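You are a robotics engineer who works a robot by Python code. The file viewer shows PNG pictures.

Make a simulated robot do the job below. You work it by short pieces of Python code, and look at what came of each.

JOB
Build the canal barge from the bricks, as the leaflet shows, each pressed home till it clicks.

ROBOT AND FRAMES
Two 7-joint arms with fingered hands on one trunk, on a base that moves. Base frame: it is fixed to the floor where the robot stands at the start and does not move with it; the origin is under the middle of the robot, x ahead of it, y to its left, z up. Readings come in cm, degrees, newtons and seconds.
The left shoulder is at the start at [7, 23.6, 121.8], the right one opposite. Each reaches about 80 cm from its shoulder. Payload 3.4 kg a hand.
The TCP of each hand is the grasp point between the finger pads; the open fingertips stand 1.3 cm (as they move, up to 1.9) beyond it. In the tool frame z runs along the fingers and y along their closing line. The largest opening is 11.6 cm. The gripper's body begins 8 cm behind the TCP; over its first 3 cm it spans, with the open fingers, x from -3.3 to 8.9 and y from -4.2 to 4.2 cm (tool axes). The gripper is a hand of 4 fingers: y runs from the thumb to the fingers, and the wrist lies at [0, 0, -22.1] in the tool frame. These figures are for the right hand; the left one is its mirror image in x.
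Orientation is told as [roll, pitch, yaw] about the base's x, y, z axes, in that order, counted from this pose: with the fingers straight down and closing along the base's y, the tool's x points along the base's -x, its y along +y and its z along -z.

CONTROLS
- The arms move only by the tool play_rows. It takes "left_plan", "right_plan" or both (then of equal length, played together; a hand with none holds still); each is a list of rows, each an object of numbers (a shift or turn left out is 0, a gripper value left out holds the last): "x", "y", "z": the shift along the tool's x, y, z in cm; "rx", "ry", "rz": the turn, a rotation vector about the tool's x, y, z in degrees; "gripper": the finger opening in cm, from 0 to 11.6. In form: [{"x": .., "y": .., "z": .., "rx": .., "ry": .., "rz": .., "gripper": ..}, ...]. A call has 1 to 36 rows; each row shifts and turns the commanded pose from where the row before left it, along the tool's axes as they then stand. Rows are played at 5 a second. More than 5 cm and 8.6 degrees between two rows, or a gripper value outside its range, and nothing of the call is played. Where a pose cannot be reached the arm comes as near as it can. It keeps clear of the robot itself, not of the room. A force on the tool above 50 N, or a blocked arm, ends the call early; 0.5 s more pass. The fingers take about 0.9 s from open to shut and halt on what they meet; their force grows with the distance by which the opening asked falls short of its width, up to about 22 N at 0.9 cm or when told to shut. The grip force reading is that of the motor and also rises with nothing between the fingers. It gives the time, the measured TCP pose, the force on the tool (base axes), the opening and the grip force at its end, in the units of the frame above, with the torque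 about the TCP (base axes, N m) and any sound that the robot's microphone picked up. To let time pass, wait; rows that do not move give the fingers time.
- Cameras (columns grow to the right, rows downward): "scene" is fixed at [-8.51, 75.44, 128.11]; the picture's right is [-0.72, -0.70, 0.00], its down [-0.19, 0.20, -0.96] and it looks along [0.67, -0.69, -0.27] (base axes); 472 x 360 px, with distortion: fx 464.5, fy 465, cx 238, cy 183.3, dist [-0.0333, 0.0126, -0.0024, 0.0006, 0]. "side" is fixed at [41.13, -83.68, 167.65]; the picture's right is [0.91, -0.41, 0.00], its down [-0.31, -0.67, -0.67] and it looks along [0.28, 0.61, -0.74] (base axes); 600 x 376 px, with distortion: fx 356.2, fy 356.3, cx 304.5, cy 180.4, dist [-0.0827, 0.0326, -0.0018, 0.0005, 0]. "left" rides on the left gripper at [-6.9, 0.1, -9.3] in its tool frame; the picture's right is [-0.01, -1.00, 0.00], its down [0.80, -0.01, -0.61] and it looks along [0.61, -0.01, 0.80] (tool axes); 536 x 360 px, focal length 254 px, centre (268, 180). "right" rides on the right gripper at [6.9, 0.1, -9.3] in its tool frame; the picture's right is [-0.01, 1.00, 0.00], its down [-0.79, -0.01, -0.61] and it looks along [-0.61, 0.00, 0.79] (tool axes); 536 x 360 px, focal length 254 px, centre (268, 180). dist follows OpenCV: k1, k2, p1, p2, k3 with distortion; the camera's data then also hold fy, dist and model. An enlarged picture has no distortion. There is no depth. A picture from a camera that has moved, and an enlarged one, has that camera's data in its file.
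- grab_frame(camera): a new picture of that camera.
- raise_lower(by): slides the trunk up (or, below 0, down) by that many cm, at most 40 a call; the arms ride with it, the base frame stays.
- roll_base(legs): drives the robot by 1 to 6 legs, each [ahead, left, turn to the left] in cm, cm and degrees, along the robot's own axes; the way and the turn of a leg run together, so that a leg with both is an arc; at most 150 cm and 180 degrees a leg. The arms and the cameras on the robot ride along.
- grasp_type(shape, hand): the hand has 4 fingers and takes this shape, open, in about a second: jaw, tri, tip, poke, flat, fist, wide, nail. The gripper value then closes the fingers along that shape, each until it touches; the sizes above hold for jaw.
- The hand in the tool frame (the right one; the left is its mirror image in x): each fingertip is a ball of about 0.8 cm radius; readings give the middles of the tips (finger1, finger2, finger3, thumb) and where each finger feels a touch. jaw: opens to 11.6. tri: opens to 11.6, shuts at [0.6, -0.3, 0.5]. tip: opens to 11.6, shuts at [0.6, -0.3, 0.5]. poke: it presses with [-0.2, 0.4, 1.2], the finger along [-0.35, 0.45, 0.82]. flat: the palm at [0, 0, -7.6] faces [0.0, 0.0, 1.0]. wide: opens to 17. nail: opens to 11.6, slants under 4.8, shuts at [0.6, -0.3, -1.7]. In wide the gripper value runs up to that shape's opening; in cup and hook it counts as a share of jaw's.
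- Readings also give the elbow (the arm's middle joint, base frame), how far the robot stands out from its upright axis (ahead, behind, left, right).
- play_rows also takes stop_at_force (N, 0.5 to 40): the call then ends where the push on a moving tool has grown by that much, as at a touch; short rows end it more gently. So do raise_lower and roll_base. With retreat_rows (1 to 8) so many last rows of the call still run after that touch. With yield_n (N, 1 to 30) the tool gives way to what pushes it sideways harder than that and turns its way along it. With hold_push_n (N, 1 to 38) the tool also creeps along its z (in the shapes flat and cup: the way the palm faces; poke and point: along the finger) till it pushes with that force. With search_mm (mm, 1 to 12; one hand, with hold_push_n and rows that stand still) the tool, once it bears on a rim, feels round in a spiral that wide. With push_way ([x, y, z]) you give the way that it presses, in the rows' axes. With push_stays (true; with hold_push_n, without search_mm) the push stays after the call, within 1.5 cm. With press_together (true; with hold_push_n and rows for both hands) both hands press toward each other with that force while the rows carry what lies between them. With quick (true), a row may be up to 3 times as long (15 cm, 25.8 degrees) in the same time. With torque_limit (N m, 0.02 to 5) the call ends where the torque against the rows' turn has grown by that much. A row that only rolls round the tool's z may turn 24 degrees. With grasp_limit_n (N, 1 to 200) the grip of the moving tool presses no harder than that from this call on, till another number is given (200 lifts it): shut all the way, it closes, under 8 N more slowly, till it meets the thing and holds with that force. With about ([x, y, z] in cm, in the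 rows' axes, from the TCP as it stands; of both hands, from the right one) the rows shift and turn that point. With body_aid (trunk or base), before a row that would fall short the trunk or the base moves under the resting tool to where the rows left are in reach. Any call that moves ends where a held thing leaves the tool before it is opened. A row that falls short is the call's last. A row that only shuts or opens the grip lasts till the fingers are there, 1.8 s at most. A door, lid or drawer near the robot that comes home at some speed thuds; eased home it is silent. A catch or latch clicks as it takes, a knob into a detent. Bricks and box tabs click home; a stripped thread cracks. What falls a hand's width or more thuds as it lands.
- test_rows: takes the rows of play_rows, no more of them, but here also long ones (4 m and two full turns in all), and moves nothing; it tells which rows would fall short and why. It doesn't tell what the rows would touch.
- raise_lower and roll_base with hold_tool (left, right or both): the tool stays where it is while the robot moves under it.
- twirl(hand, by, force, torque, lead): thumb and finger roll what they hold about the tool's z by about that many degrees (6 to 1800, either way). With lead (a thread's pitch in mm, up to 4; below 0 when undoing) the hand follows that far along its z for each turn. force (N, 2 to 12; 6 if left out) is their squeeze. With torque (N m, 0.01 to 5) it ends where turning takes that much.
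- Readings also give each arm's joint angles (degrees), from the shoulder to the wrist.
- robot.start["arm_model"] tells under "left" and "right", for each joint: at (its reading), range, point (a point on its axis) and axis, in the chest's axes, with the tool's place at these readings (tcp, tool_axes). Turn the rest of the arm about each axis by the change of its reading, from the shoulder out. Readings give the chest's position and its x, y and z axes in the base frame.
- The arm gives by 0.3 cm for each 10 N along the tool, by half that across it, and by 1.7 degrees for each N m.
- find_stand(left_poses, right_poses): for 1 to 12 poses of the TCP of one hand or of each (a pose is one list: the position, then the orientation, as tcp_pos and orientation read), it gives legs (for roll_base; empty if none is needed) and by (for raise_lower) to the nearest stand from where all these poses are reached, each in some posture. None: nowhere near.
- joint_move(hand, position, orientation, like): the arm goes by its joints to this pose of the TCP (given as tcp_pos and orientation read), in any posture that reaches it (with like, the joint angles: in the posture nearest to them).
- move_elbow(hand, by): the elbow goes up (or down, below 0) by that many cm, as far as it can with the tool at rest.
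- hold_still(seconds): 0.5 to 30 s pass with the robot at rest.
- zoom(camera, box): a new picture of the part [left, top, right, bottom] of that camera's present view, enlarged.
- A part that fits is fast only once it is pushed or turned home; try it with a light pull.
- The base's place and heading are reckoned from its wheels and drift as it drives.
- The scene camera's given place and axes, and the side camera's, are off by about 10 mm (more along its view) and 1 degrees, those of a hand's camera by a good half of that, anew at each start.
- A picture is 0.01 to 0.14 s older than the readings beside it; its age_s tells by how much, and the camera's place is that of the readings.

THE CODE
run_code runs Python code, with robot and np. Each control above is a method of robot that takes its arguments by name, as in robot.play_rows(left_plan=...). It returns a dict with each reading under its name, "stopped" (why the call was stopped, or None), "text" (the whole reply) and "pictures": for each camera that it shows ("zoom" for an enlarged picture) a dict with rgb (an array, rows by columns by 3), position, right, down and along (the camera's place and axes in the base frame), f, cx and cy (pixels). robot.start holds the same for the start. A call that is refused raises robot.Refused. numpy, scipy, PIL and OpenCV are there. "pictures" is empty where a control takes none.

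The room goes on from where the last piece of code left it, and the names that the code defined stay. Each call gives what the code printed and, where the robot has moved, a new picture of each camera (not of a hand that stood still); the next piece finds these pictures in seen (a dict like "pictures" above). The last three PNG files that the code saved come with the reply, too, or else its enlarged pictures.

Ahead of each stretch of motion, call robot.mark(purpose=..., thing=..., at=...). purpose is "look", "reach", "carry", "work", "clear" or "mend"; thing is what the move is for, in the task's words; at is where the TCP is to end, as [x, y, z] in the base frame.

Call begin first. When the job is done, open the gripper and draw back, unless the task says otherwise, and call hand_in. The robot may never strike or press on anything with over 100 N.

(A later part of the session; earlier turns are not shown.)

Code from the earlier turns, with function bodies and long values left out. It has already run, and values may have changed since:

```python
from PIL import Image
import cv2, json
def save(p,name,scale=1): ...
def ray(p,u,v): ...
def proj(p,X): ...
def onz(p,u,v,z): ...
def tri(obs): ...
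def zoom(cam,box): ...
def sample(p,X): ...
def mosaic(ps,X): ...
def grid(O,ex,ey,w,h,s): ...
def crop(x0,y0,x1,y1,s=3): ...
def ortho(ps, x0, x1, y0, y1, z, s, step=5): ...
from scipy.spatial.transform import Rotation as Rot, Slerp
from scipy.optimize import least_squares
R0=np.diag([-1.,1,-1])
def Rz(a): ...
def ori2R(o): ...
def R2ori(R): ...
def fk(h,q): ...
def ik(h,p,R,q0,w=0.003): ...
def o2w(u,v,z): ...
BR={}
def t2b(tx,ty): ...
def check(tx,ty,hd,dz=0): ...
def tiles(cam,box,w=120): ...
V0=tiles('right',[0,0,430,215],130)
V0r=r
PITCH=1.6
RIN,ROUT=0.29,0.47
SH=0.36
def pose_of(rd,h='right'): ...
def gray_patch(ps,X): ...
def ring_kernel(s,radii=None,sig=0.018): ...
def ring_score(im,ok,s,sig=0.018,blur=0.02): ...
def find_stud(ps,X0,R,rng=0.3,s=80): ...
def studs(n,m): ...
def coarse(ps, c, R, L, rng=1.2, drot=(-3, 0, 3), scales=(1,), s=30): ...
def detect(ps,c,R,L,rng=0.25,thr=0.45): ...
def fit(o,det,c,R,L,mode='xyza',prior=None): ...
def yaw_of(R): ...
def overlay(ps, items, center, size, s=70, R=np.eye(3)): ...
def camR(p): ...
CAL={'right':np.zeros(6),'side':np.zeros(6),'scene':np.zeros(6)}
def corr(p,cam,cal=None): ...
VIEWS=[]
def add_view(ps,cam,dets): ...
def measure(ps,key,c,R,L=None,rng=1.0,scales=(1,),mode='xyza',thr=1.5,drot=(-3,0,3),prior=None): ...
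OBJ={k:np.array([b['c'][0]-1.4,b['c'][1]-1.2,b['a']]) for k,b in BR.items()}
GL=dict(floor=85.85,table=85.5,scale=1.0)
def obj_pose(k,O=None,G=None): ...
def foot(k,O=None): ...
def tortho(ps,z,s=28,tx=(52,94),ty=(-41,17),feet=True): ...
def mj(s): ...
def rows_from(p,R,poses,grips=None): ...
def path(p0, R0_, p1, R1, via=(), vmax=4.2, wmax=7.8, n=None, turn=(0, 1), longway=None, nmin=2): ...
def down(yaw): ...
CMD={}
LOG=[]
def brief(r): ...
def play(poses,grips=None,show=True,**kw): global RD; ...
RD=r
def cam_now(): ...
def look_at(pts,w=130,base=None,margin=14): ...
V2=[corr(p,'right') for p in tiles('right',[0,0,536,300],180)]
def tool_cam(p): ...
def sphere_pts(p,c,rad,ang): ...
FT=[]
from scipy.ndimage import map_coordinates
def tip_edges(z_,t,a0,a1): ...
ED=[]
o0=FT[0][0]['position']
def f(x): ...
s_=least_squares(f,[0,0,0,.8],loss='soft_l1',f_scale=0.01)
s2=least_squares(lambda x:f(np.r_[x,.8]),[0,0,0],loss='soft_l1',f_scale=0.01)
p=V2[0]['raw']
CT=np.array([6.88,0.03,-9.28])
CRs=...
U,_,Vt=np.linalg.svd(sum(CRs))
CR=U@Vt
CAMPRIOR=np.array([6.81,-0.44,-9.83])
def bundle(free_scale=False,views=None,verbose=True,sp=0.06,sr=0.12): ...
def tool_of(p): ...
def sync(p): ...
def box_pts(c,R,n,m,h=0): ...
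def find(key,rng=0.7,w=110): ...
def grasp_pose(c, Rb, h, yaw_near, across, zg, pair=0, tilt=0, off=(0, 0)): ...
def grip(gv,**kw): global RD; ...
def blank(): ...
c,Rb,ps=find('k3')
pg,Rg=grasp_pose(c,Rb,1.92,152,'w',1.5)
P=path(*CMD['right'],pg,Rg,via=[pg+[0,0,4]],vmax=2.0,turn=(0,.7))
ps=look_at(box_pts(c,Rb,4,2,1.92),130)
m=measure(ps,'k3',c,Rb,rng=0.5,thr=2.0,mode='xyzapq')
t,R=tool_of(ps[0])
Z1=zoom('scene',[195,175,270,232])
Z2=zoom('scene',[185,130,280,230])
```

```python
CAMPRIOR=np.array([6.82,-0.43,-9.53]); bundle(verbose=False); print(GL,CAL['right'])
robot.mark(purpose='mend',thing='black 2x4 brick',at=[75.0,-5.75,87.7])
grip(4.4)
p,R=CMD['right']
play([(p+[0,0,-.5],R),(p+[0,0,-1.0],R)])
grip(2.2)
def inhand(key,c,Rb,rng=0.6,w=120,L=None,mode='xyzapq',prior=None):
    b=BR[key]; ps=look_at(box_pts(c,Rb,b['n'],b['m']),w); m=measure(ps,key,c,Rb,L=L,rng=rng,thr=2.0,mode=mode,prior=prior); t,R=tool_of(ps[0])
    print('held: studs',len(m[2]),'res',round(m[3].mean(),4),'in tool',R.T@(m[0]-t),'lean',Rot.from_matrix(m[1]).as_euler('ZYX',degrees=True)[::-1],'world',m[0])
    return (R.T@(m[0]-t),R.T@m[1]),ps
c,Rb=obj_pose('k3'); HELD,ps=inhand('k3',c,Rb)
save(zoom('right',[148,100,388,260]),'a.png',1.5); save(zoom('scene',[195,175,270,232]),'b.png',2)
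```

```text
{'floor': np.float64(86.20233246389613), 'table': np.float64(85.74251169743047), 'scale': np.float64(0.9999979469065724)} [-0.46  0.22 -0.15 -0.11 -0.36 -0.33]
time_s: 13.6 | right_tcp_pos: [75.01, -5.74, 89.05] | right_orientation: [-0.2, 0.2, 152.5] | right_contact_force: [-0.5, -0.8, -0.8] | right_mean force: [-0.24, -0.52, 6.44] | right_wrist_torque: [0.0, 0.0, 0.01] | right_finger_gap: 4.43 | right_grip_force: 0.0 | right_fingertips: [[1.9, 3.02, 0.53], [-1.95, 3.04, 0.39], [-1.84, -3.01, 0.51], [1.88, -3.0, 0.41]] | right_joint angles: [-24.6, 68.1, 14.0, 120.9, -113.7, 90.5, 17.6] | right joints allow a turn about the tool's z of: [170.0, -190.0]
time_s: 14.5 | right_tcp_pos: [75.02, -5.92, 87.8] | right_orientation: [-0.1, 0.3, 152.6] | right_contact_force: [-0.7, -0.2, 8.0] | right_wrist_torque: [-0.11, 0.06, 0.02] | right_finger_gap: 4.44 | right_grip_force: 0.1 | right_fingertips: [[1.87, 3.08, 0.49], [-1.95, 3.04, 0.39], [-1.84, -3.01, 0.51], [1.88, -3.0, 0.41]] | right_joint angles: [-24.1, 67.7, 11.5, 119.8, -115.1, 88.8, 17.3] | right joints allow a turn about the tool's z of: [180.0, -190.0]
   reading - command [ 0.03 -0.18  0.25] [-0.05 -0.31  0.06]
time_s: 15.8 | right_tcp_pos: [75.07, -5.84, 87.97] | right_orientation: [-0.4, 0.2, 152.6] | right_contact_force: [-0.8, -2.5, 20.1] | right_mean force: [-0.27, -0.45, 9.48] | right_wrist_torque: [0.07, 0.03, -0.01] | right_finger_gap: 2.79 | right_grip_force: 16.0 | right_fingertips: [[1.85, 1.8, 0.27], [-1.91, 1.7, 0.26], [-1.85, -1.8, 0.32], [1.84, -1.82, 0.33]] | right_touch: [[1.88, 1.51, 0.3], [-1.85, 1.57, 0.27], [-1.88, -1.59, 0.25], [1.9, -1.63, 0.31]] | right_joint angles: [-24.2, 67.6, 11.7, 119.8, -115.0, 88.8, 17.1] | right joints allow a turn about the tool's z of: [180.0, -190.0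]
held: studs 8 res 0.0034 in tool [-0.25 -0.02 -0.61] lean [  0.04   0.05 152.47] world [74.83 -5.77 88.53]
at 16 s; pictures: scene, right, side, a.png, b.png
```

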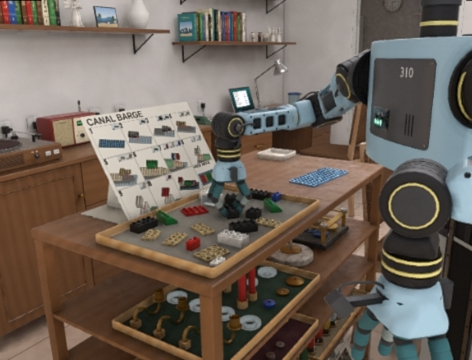

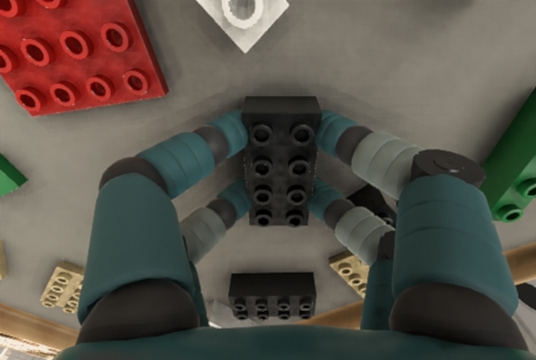

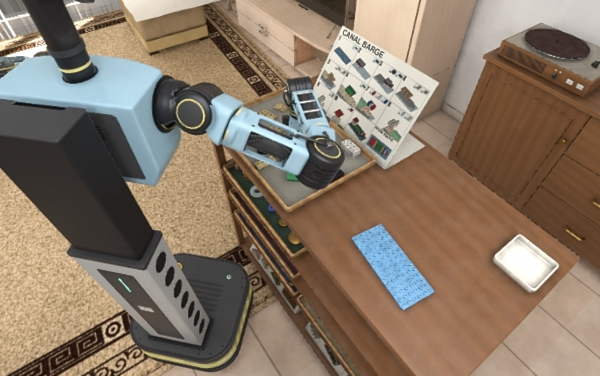

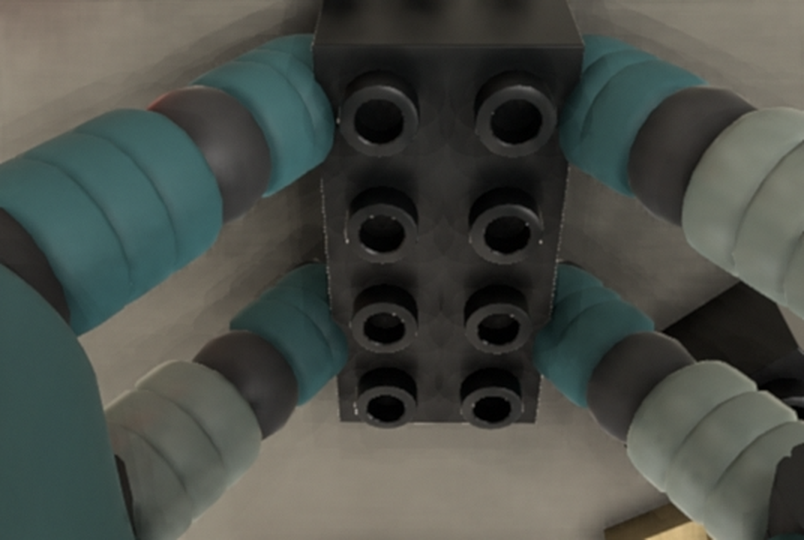

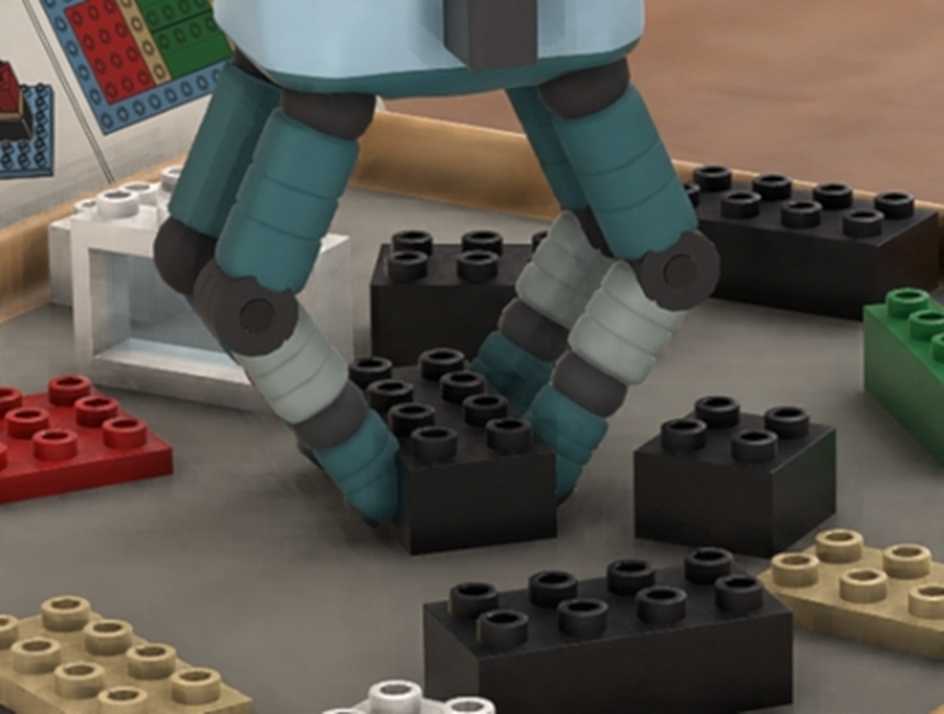

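```python
pc,Rp=obj_pose('plate')
robot.mark(purpose='carry',thing='black 2x4 brick',at=np.round(pc+Rp@np.array([-3.2,-1.6,0])+[0,0,1.3],1).tolist())
p,R=CMD['right']
play(path(p,R,p+[0,0,4.5],R,vmax=1.6))
t,R=tool_of(cam_now()); HELD,ps=inhand('k3',t+R@HELD[0],R@HELD[1],rng=0.9)
save(zoom('right',[148,100,388,260]),'a.png',1.5); save(zoom('scene',[195,160,270,217]),'b.png',2)
```

```text
time_s: 17.3 | right_tcp_pos: [74.99, -5.81, 92.1] | right_orientation: [-0.3, 0.2, 152.5] | right_contact_force: [-0.4, -0.2, 0.2] | right_wrist_torque: [-0.02, 0.0, 0.02] | right_finger_gap: 2.49 | right_grip_force: 7.5 | right_fingertips: [[1.85, 1.8, 0.27], [-1.92, 1.78, 0.46], [-1.94, -1.83, 0.4], [1.89, -1.72, 0.37]] | right_touch: [[1.95, 1.61, 0.29], [-1.93, 1.65, 0.33], [-1.89, -1.62, 0.42], [1.89, -1.55, 0.47]] | right_joint angles: [-25.3, 69.0, 19.5, 123.1, -110.3, 94.7, 18.4] | right joints allow a turn about the tool's z of: [160.0, -190.0]
   reading - command [-0.   -0.07  0.05] [ 0.17 -0.32 -0.04]
held: studs 8 res 0.0038 in tool [-0.24  0.   -0.51] lean [  0.09   0.41 152.49] world [74.84 -5.67 92.69]
at 17 s; pictures: scene, right, side, a.png, b.png
```

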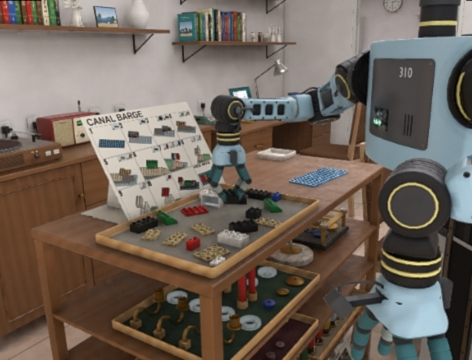

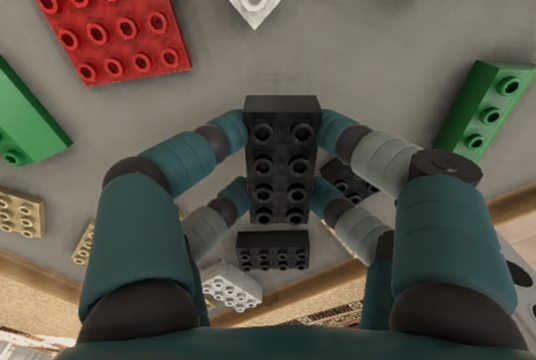

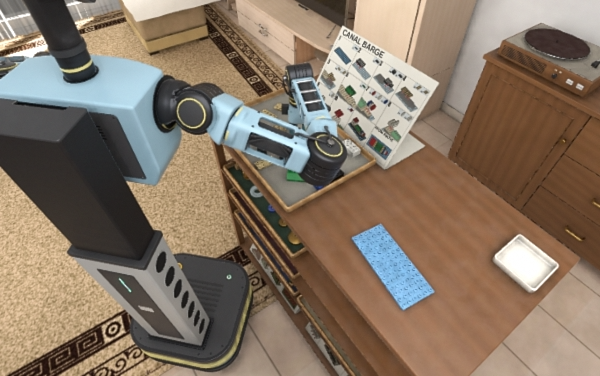

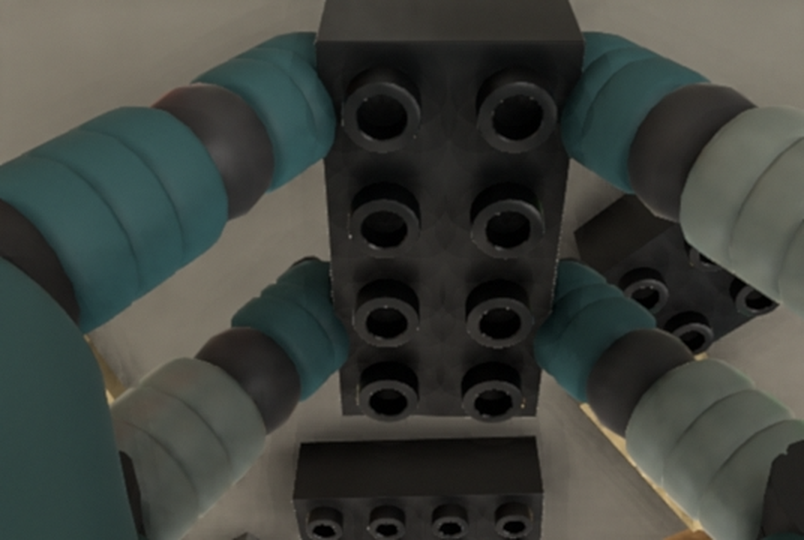

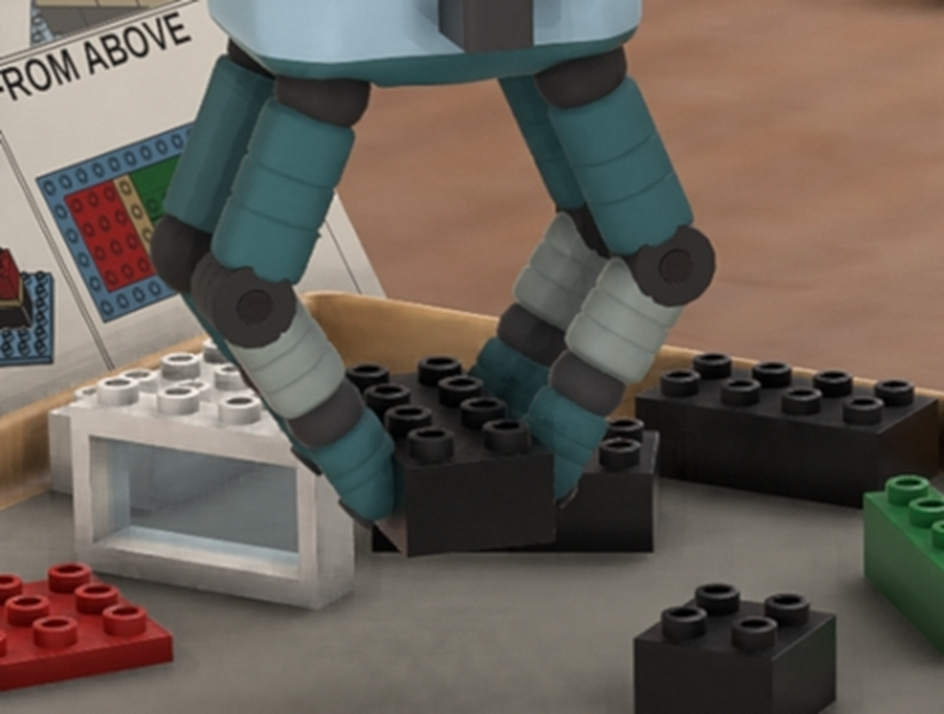

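```python
def site(pl,i,j,top,turn=0):
    # pose of a brick's stud tops; i,j: its middle in studs; top: height over the plate's stud tops
    c,R=pl; return c+R@np.array([(i-6.5)*PITCH,(j-2.5)*PITCH,top]), R@Rz(turn)
def tool_for(held,c,Rb,yaw_near=None,level=True):
    # tool pose that puts the held brick at (c,Rb); of the two half-turns, the one nearest yaw_near
    best=None
    for a in (0,180):
        R=Rb@Rz(a)@held[1].T; y=yaw_of(R@R0.T); e=abs((y-yaw_near+180)%360-180)
        if best is None or e<best[0]: best=(e,c-R@held[0],R)
    return best[1],best[2]
def test(P):
    print(robot.test_rows(right_plan=rows_from(*CMD['right'],P))['text'].split('\n')[0:3])
sync(ps[0]); PL_=obj_pose('plate')
ct,Rt=site(PL_,4.5,1.5,1.92); pt,Rt_=tool_for(HELD,ct,Rt,94); ph=pt+[0,0,1.8]
p,R=CMD['right']; P=path(p,R,ph,Rt_,via=[p+[0,-4,6],ph+[0,3,8]],vmax=4.0); print(len(P),ph,R2ori(Rt_)); test(P)
r=play(P)
```

```text
16 [ 77.96 -50.27  89.95] [-0.35 -0.3  93.89]
['every row is in reach', 'right fingertips at the last pose, as now bent (base frame): [[76.3, -52.4, 89.8], [76.1, -48.6, 89.7], [79.7, -48.3, 89.7], [79.9, -52.1, 89.7]]']
time_s: 21.8 | right_tcp_pos: [78.16, -50.4, 90.11] | right_orientation: [-0.3, -0.3, 94.3] | right_contact_force: [-0.3, -0.5, 0.3] | right_wrist_torque: [0.01, -0.01, -0.02] | right_finger_gap: 2.42 | right_grip_force: 5.6 | right_fingertips: [[1.85, 1.9, 0.48], [-1.92, 1.78, 0.46], [-1.89, -1.98, 0.37], [1.95, -1.88, 0.38]] | right_touch: [[1.93, 1.48, 0.41], [-1.92, 1.44, 0.46], [-1.89, -1.59, 0.45], [1.92, -1.61, 0.37]] | right_joint angles: [-55.9, 26.4, 84.4, 90.8, -120.9, 99.6, -11.8] | right joints allow a turn about the tool's z of: [200.0, -160.0]
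   reading - command [ 0.2  -0.13  0.16] [-0.    0.05  0.41]
at 22 s; pictures: scene, right, side
```

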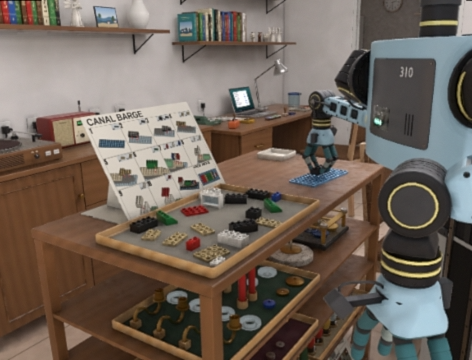

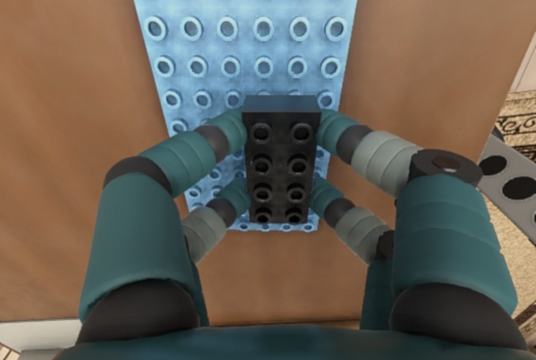

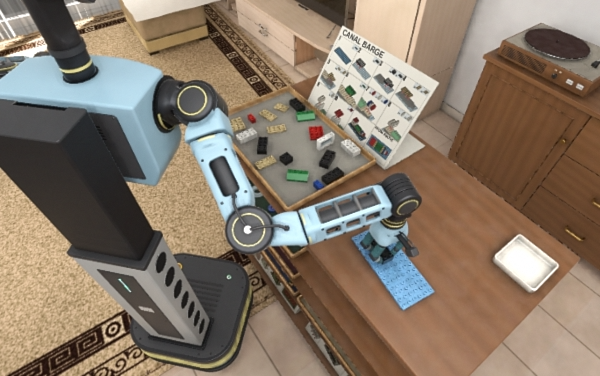

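```python
print(RD['right_elbow'])
LP=studs(14,6)
def draw(p,items,s=1):
    im=np.ascontiguousarray((255*(p['rgb']/255.)**0.7).astype(np.uint8))
    if s!=1: im=cv2.resize(im,None,fx=s,fy=s,interpolation=cv2.INTER_CUBIC)
    t=np.linspace(0,2*np.pi,14,endpoint=False)
    for c,Rb,L,col in items:
        for l in L:
            X=c+(l+np.c_[np.cos(t),np.sin(t),0*t]*RIN)@Rb.T
            if ((X-p['position'])@p['along']).min()<1: continue
            for q in proj(p,X): cv2.circle(im,(int(round((q[0]+.5)*s-.5)),int(round((q[1]+.5)*s-.5))),1,col,-1)
    return im
def visible(base,c,R,L,m=4):
    X=c+L@R.T; uv=proj(base,X); return (uv[:,0]>m)&(uv[:,0]<536-m)&(uv[:,1]>m)&(uv[:,1]<330)&((X-base['position'])@base['along']>2)
base=cam_now(); ps=[corr(p,'right') for p in tiles('right',[120,0,380,245],140)]
c,R=obj_pose('plate'); vis=np.where(visible(base,c,R,LP))[0]
sc,c1,R1=coarse(ps,c,R,LP[vis][LP[vis][:,0]>-2],rng=0.75,drot=(-1.5,0,1.5),scales=(0.97,0.985,1,1.015,1.03)); print(sc,c1-c)
det=detect(ps,c1,R1,LP,0.25,3.0); c2,R2,res=fit(ps[0]['position'],det,c1,R1,LP,'xyzapq'); det=[d for d,e in zip(det,res) if e<0.03]
c2,R2,res=fit(ps[0]['position'],det,c2,R2,LP,'xyzapq'); print(len(det),res.mean(),c2,c2-c,Rot.from_matrix(R2).as_euler('ZYX',degrees=True)); PDET=det
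t,Rt=tool_of(ps[0]); HELD,_=inhand('k3',t+Rt@HELD[0],Rt@HELD[1])
ch,Rh=t+Rt@HELD[0],Rt@HELD[1]
print('held in plate frame',R2.T@(ch-c2),Rot.from_matrix(R2.T@Rh).as_euler('ZYX',degrees=True))
Image.fromarray(draw(corr(zoom('right',[90,0,450,242]),'right'),[(c2,R2,LP[[d[0] for d in det]],(255,0,0)),(ch,Rh,studs(4,2),(0,255,255))],2)).save('a.png')
save(zoom('scene',[280,140,355,197]),'b.png',2)
```

```text
[48.03, -43.05, 108.97]
3.1545172 [ 0.07 -0.03  0.  ]
23 0.00357553523181901 [ 79.83 -53.15  86.81] [ 0.08 -0.03  0.07] [-86.25   0.05  -0.11]
held: studs 8 res 0.0023 in tool [-0.26 -0.03 -0.46] lean [ 0.2  -0.37 94.07] world [ 78.04 -50.14  90.65]
held in plate frame [-3.13 -1.59  3.83] [-179.68   -0.32    0.08]
at 22 s; pictures: a.png, b.png
```

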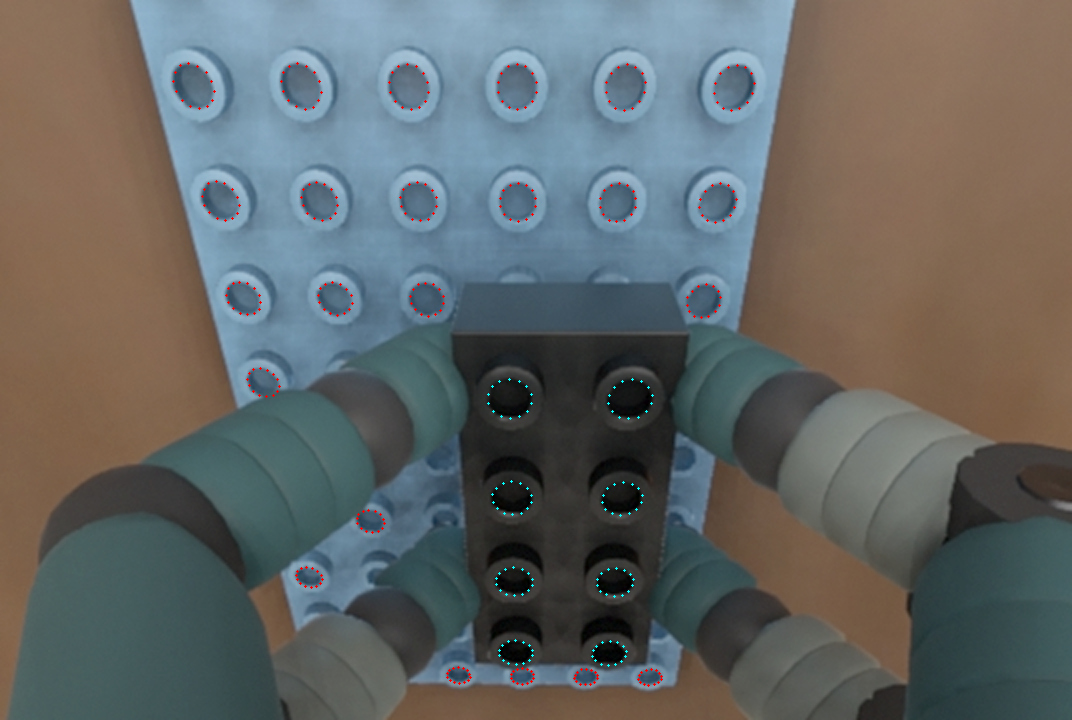

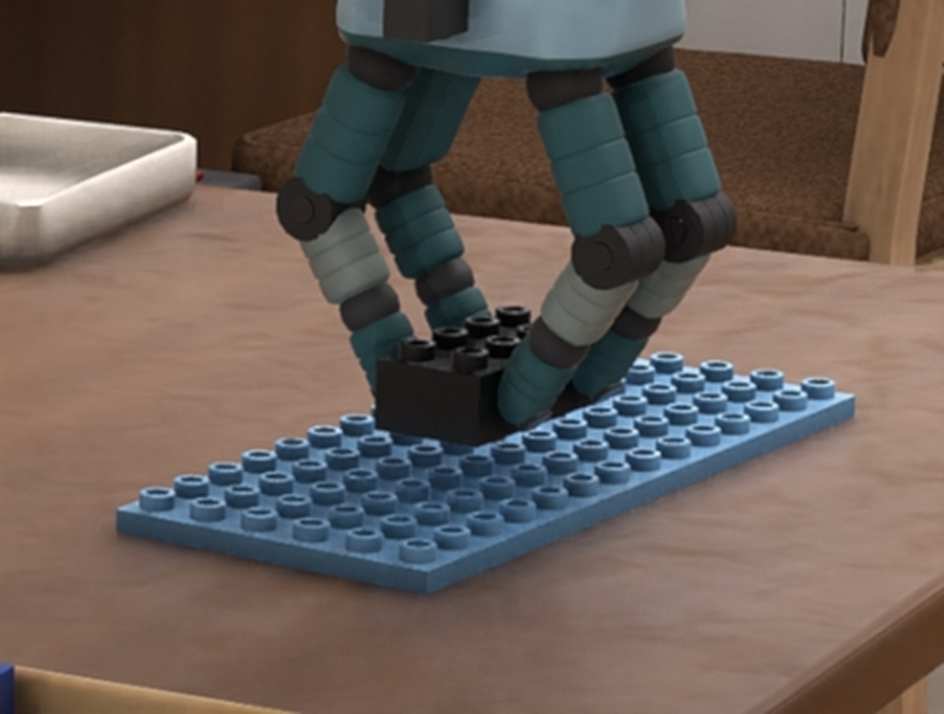

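```python
add_view(ps,'right',{'plate':PDET})
PL_=(c2,R2)
def seen_studs():
    # stud tops of the model so far, in the plate's frame
    top={(i,j):0.0 for i in range(14) for j in range(6)}
    for b in BUILT:
        for i in range(b['i'][0],b['i'][1]+1):
            for j in range(b['j'][0],b['j'][1]+1):
                top[(i,j)]=b['top'] if (b.get('sj') is None or j==b['sj']) else None
    return np.array([[(i-6.5)*PITCH,(j-2.5)*PITCH,z] for (i,j),z in top.items() if z is not None])
BUILT=[]
def model_pose(ps,pl,rng=0.3):
    base=cam_now(); L=seen_studs(); c,R=pl; L=L[visible(base,c,R,L)]; o=ps[0]['position']
    det=detect(ps,c,R,L,rng,2.8)
    for it,lim in enumerate((0.08,0.03,0.02)):
        c,R,res=fit(o,det,c,R,L,'xyzapq',prior=[0,0,0,0,.02,.02]); det=[d for d,e in zip(det,res) if e<max(lim,2.5*np.median(res))]
        if it==0: det=detect(ps,c,R,L,0.12,2.8)
    c,R,res=fit(o,det,c,R,L,'xyzapq',prior=[0,0,0,0,.02,.02])
    return (c,R),L[[d[0] for d in det]],res
def both(key,box=(110,0,430,260),w=170,rng=0.35,pic=True,hrng=0.3,L=None,prior=None):
    global PL_,HELD,CH
    ps=[corr(p,'right') for p in tiles('right',list(box),w)]; t,Rt=sync(ps[0]); old=PL_
    PL_,Lv,res=model_pose(ps,PL_,rng)
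    print('model: studs',len(Lv),'res',round(res.mean(),4),'moved',PL_[0]-old[0],'lean',Rot.from_matrix(PL_[1]).as_euler('ZYX',degrees=True)[::-1])
    items=[(PL_[0],PL_[1],Lv,(255,0,0))]
    if key:
        HELD,_=inhand(key,t+Rt@HELD[0],Rt@HELD[1],rng=hrng,L=L,prior=prior); CH=(t+Rt@HELD[0],Rt@HELD[1]); c2,R2=PL_
        loc=R2.T@(CH[0]-c2); print('brick at i,j,top',loc[0]/PITCH+6.5,loc[1]/PITCH+2.5,round(loc[2],3),'turn',Rot.from_matrix(R2.T@CH[1]).as_euler('ZYX',degrees=True))
        items.append((CH[0],CH[1],studs(BR[key]['n'],BR[key]['m']) if L is None else L,(0,255,255)))
    if pic: Image.fromarray(draw(corr(zoom('right',[70,0,470,269]),'right'),items,1.6)).save('a.png')
sync(ps[0])
ct,Rt=site(PL_,4.5,1.5,1.92+SH+0.15); pt,Rt_=tool_for(HELD,ct,Rt,94)
play(path(*CMD['right'],pt,Rt_,via=[pt+[0,0,.8]],n=4))
both('k3'); save(zoom('scene',[280,140,355,197]),'b.png',2)
```

```text
time_s: 23.0 | right_tcp_pos: [77.92, -50.27, 88.73] | right_orientation: [-0.2, 0.4, 93.7] | right_contact_force: [0.0, -0.3, -0.5] | right_wrist_torque: [0.0, -0.01, 0.0] | right_finger_gap: 2.42 | right_grip_force: 5.4 | right_fingertips: [[1.85, 1.9, 0.48], [-1.92, 1.78, 0.46], [-1.89, -1.98, 0.37], [1.95, -1.88, 0.38]] | right_touch: [[1.93, 1.5, 0.38], [-1.88, 1.51, 0.38], [-1.88, -1.63, 0.34], [1.98, -1.58, 0.41]] | right_joint angles: [-54.3, 25.8, 83.0, 90.4, -123.1, 98.5, -11.6] | right joints allow a turn about the tool's z of: [210.0, -160.0]
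   reading - command [-0.1   0.06 -0.06] [-0.24  0.05 -0.2 ]
model: studs 24 res 0.0026 moved [-0.03  0.02  0.06] lean [ -0.01   0.12 -86.14]
held: studs 8 res 0.0019 in tool [-0.25 -0.03 -0.47] lean [ 0.23  0.08 93.62] world [ 77.99 -50.1   89.35]
brick at i,j,top 4.528925816139971 1.4969384575259528 2.478 turn [179.76   0.2    0.23]
at 23 s; pictures: scene, right, side, a.png, b.png
```

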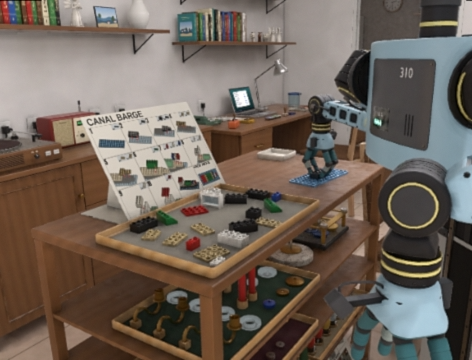

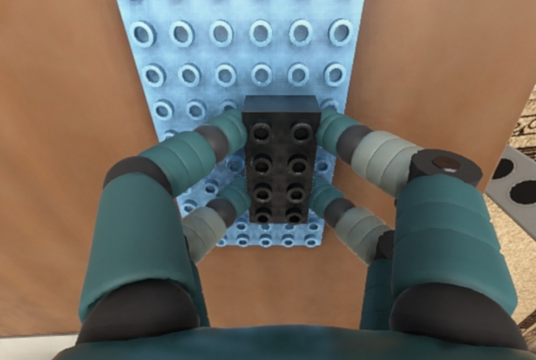

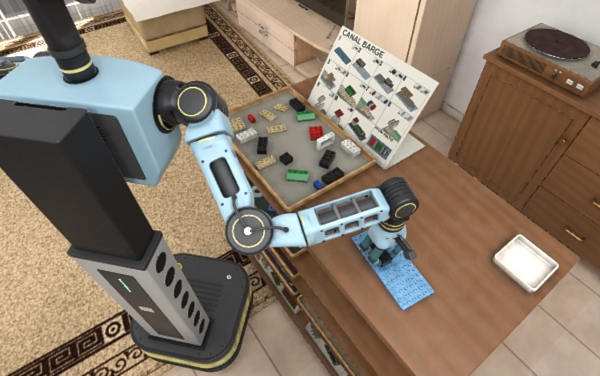

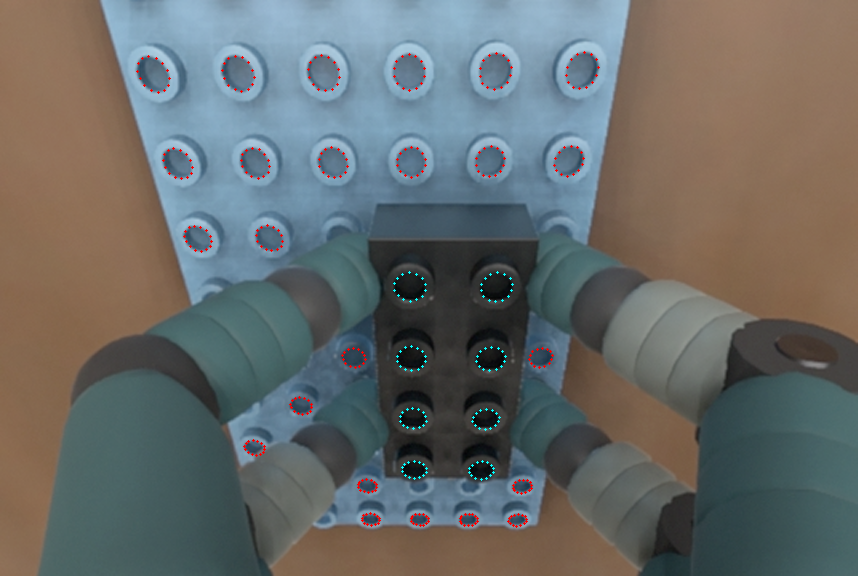

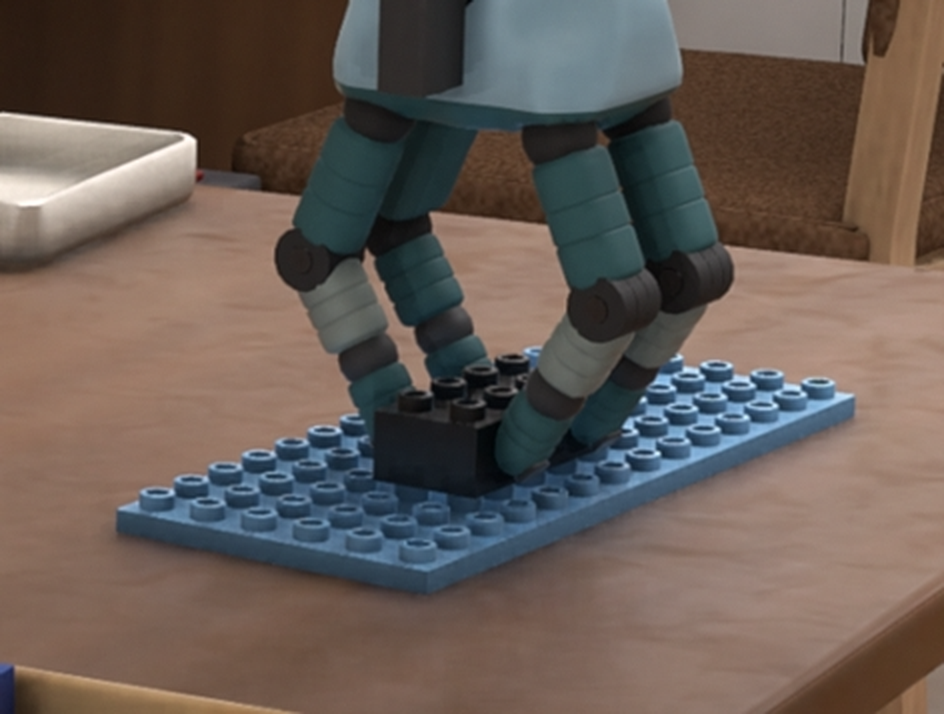

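```python
ct,Rt=site(PL_,4.5,1.5,1.92+SH+0.05); pt,Rt_=tool_for(HELD,ct,Rt,94)
robot.mark(purpose='work',thing='black 2x4 brick',at=np.round(pt-[0,0,.4],2).tolist())
P=[(pt-[0,0,0.15*i],Rt_) for i in range(8)]
r=play(P,stop_at_force=14); print(r['stopped'])
both('k3',hrng=0.6); save(zoom('scene',[280,140,355,197]),'b.png',2)
```

```text
time_s: 25.2 | right_tcp_pos: [78.01, -50.18, 88.41] | right_orientation: [-0.6, 0.0, 93.7] | right_contact_force: [-0.9, 0.1, 3.1] | right_wrist_torque: [0.0, 0.02, 0.01] | right_finger_gap: 2.46 | right_grip_force: 6.0 | right_fingertips: [[1.85, 1.9, 0.48], [-1.9, 1.86, 0.47], [-1.89, -1.98, 0.37], [1.95, -1.88, 0.38]] | right_touch: [[1.92, 1.62, 0.4], [-1.97, 1.54, 0.34], [-1.93, -1.67, 0.44], [1.94, -1.63, 0.34]] | right_joint angles: [-54.2, 25.7, 82.6, 90.0, -122.8, 97.7, -11.9] | right joints allow a turn about the tool's z of: [210.0, -160.0] | stopped in row 8 (right hand): the force on the tool changed by as much as was asked; the commanded pose now lies on the row's line, as far along as the tool got
   reading - command [0.03 0.12 0.73] [ 0.12 -0.13 -0.29]
stopped in row 8 (right hand): the force on the tool changed by as much as was asked; the commanded pose now lies on the row's line, as far along as the tool got
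model: studs 25 res 0.0032 moved [-0.01 -0.16 -0.13] lean [ -0.11   0.08 -86.4 ]
held: studs 8 res 0.0016 in tool [-0.26 -0.03 -0.58] lean [ 0.06 -0.38 93.57] world [ 78.   -50.21  88.99]
brick at i,j,top 4.5115320208844985 1.4998192604372507 2.249 turn [179.97  -0.3   -0.05]
at 25 s; pictures: scene, right, side, a.png, b.png
```

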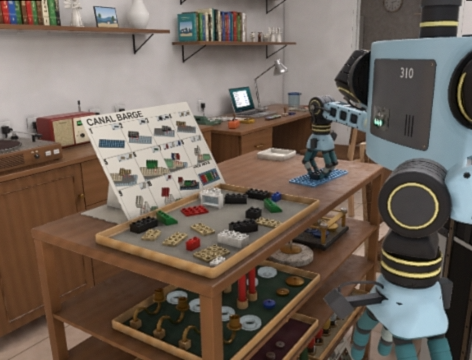

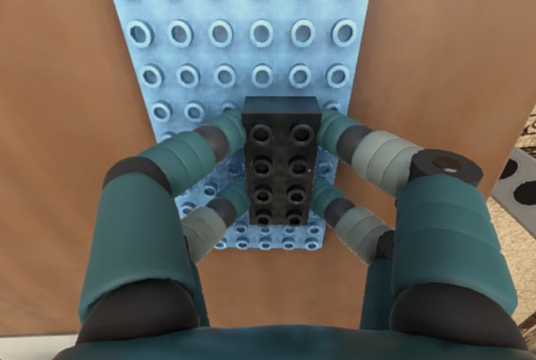

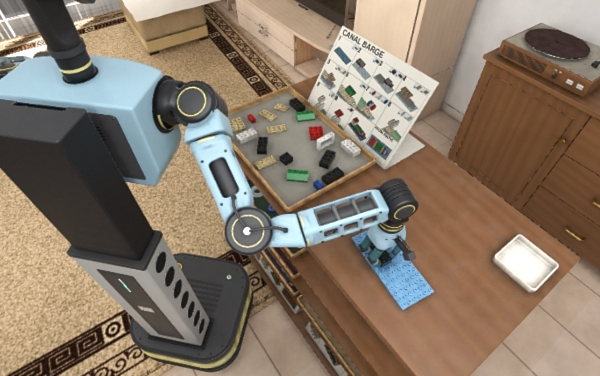

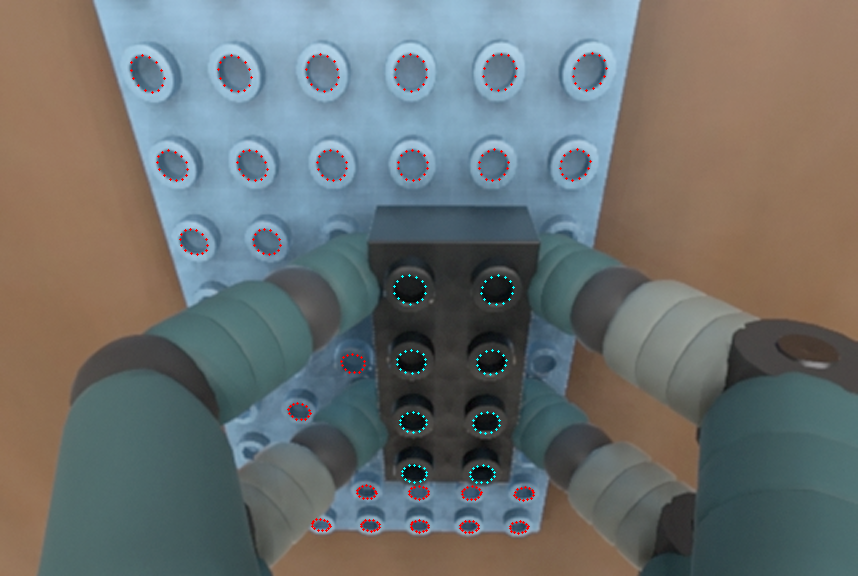

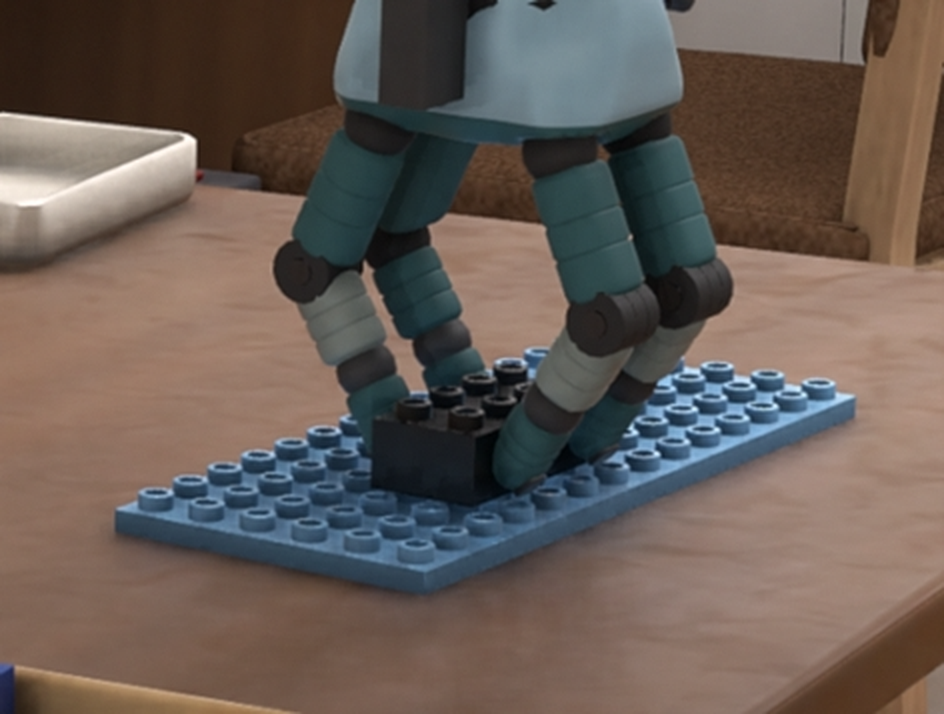

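```python
def push(n,rows=6,**kw):
    global RD
    r=robot.play_rows(right_plan=[dict(z=0.0) for _ in range(rows)],hold_push_n=n,**kw); RD=r; LOG.append(r); brief(r); return r
r=push(25)
both('k3',hrng=0.6); save(zoom('scene',[280,140,355,197]),'b.png',2)
```

```text
time_s: 27.0 | right_tcp_pos: [78.03, -50.34, 88.12] | right_orientation: [-0.8, 0.2, 93.8] | right_contact_force: [-0.3, -2.2, 23.8] | right_mean force: [-0.37, -1.51, 18.53] | right_wrist_torque: [-0.05, 0.06, 0.02] | right_finger_gap: 2.68 | right_grip_force: 12.3 | right_fingertips: [[1.88, 1.75, 0.28], [-1.91, 1.85, 0.33], [-1.87, -1.72, 0.24], [1.95, -1.8, 0.28]] | right_touch: [[1.91, 1.57, 0.47], [-1.82, 1.64, 0.31], [-1.95, -1.54, 0.29], [1.93, -1.61, 0.41]] | right_joint angles: [-54.0, 25.9, 82.0, 89.3, -123.1, 96.8, -12.0] | right joints allow a turn about the tool's z of: [210.0, -160.0]
model: studs 26 res 0.0036 moved [0.01 0.06 0.04] lean [  0.02   0.   -86.33]
held: studs 8 res 0.002 in tool [-0.22 -0.05 -0.8 ] lean [ 0.03 -0.25 93.7 ] world [ 78.   -50.15  89.  ]
brick at i,j,top 4.514693022696577 1.5024585394510424 2.228 turn [-179.97   -0.25    0.05]
at 27 s; pictures: scene, side, a.png, b.png
```

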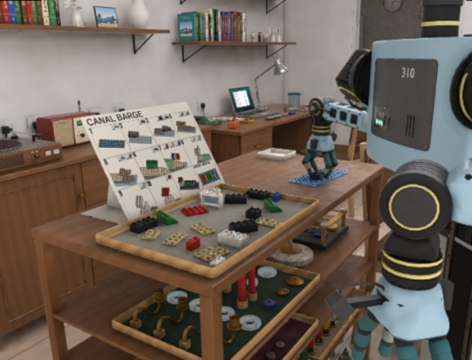

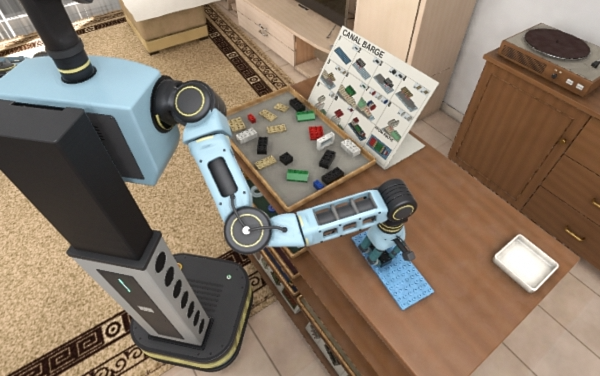

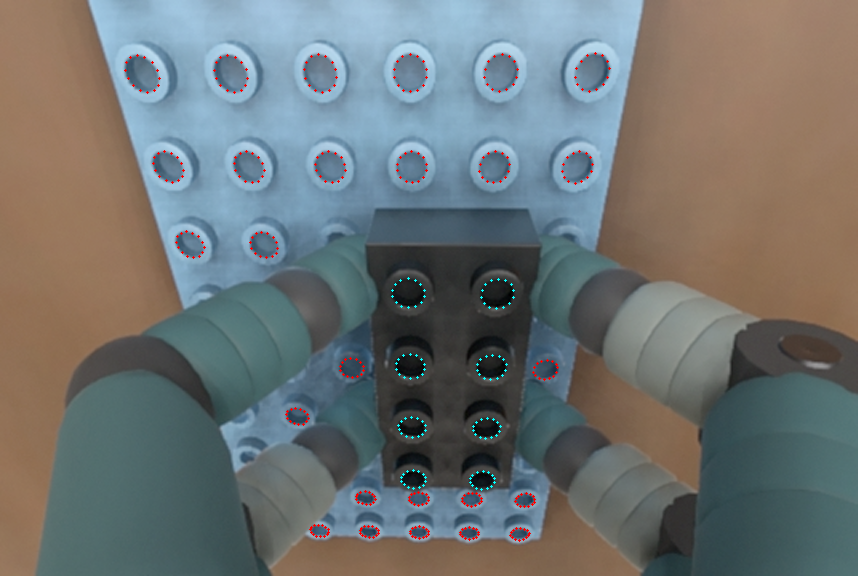

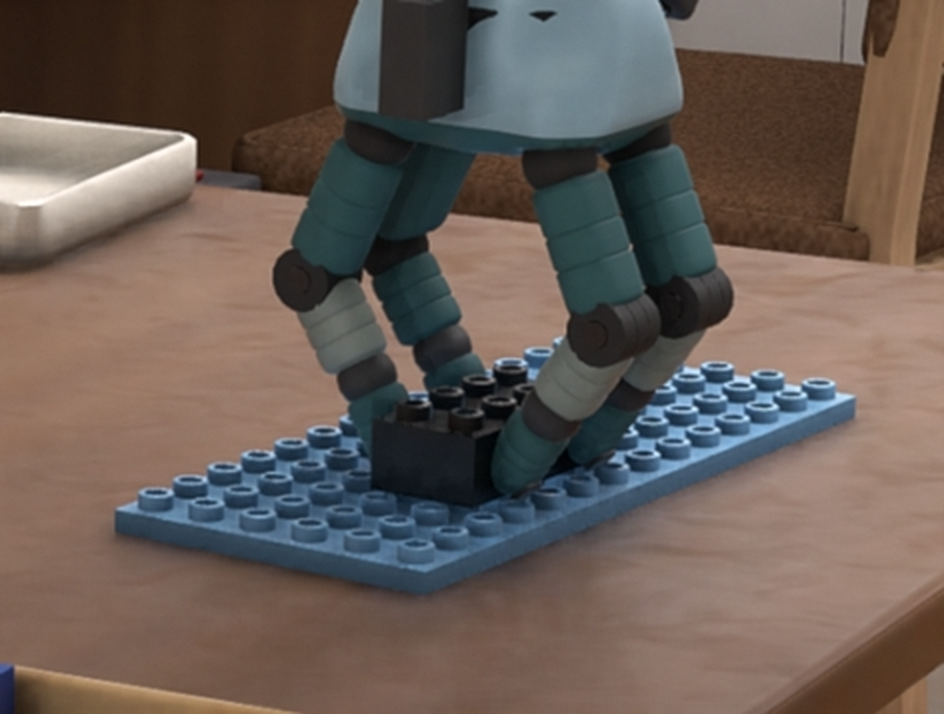

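```python
print(RD['text'])
save(zoom('scene',[300,160,340,190]),'a.png',2.4)
save(zoom('side',[355,225,415,280]),'b.png',2)
```

```text
time_s: 27.0
left_tcp_pos: [9.61, 30.9, 91.8]
left_orientation: [0.0, 0.0, 56.7]
left_contact_force: [-0.2, -0.9, 0.0]
left_mean force: [0.18, 0.08, -0.13]
left_wrist_torque: [0.02, 0.01, -0.01]
left_finger_gap: 11.59
left_grip_force: 0.0
left_shape: jaw
left_fingertips: [[-1.87, 6.57, 0.52], [1.86, 6.68, 0.46], [1.89, -6.7, 0.47], [-1.89, -6.58, 0.45]]
left_joint angles: [74.0, 100.0, -95.1, 137.1, -103.1, 74.2, -51.1]
left_elbow: [-17.2, 20.75, 122.08]
right_tcp_pos: [78.03, -50.34, 88.12]
right_orientation: [-0.8, 0.2, 93.8]
right_contact_force: [-0.3, -2.2, 23.8]
right_mean force: [-0.37, -1.51, 18.53]
right_wrist_torque: [-0.05, 0.06, 0.02]
right_finger_gap: 2.68
right_grip_force: 12.3
right_shape: tip
right_fingertips: [[1.88, 1.75, 0.28], [-1.91, 1.85, 0.33], [-1.87, -1.72, 0.24], [1.95, -1.8, 0.28]]
right_touch: [[1.91, 1.57, 0.47], [-1.82, 1.64, 0.31], [-1.95, -1.54, 0.29], [1.93, -1.61, 0.41]]
right_joint angles: [-54.0, 25.9, 82.0, 89.3, -123.1, 96.8, -12.0]
right_elbow: [48.12, -41.95, 107.85]
right joints allow a turn about the tool's z of: [210.0, -160.0]
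trunk travel left (down, up): [-72.5, 21.5]
robot x, y, heading: [22.62, -11.39, 56.5]
stands out: [37.9, 26.5, 56.8, 73.8]
chest position: [22.62, -12.91, 122.25]
chest axes: [[0.5499, 0.8352, 0.0092], [-0.8352, 0.5498, 0.0054], [-0.0005, -0.0107, 0.9999]]
at 27 s; pictures: a.png, b.png
```

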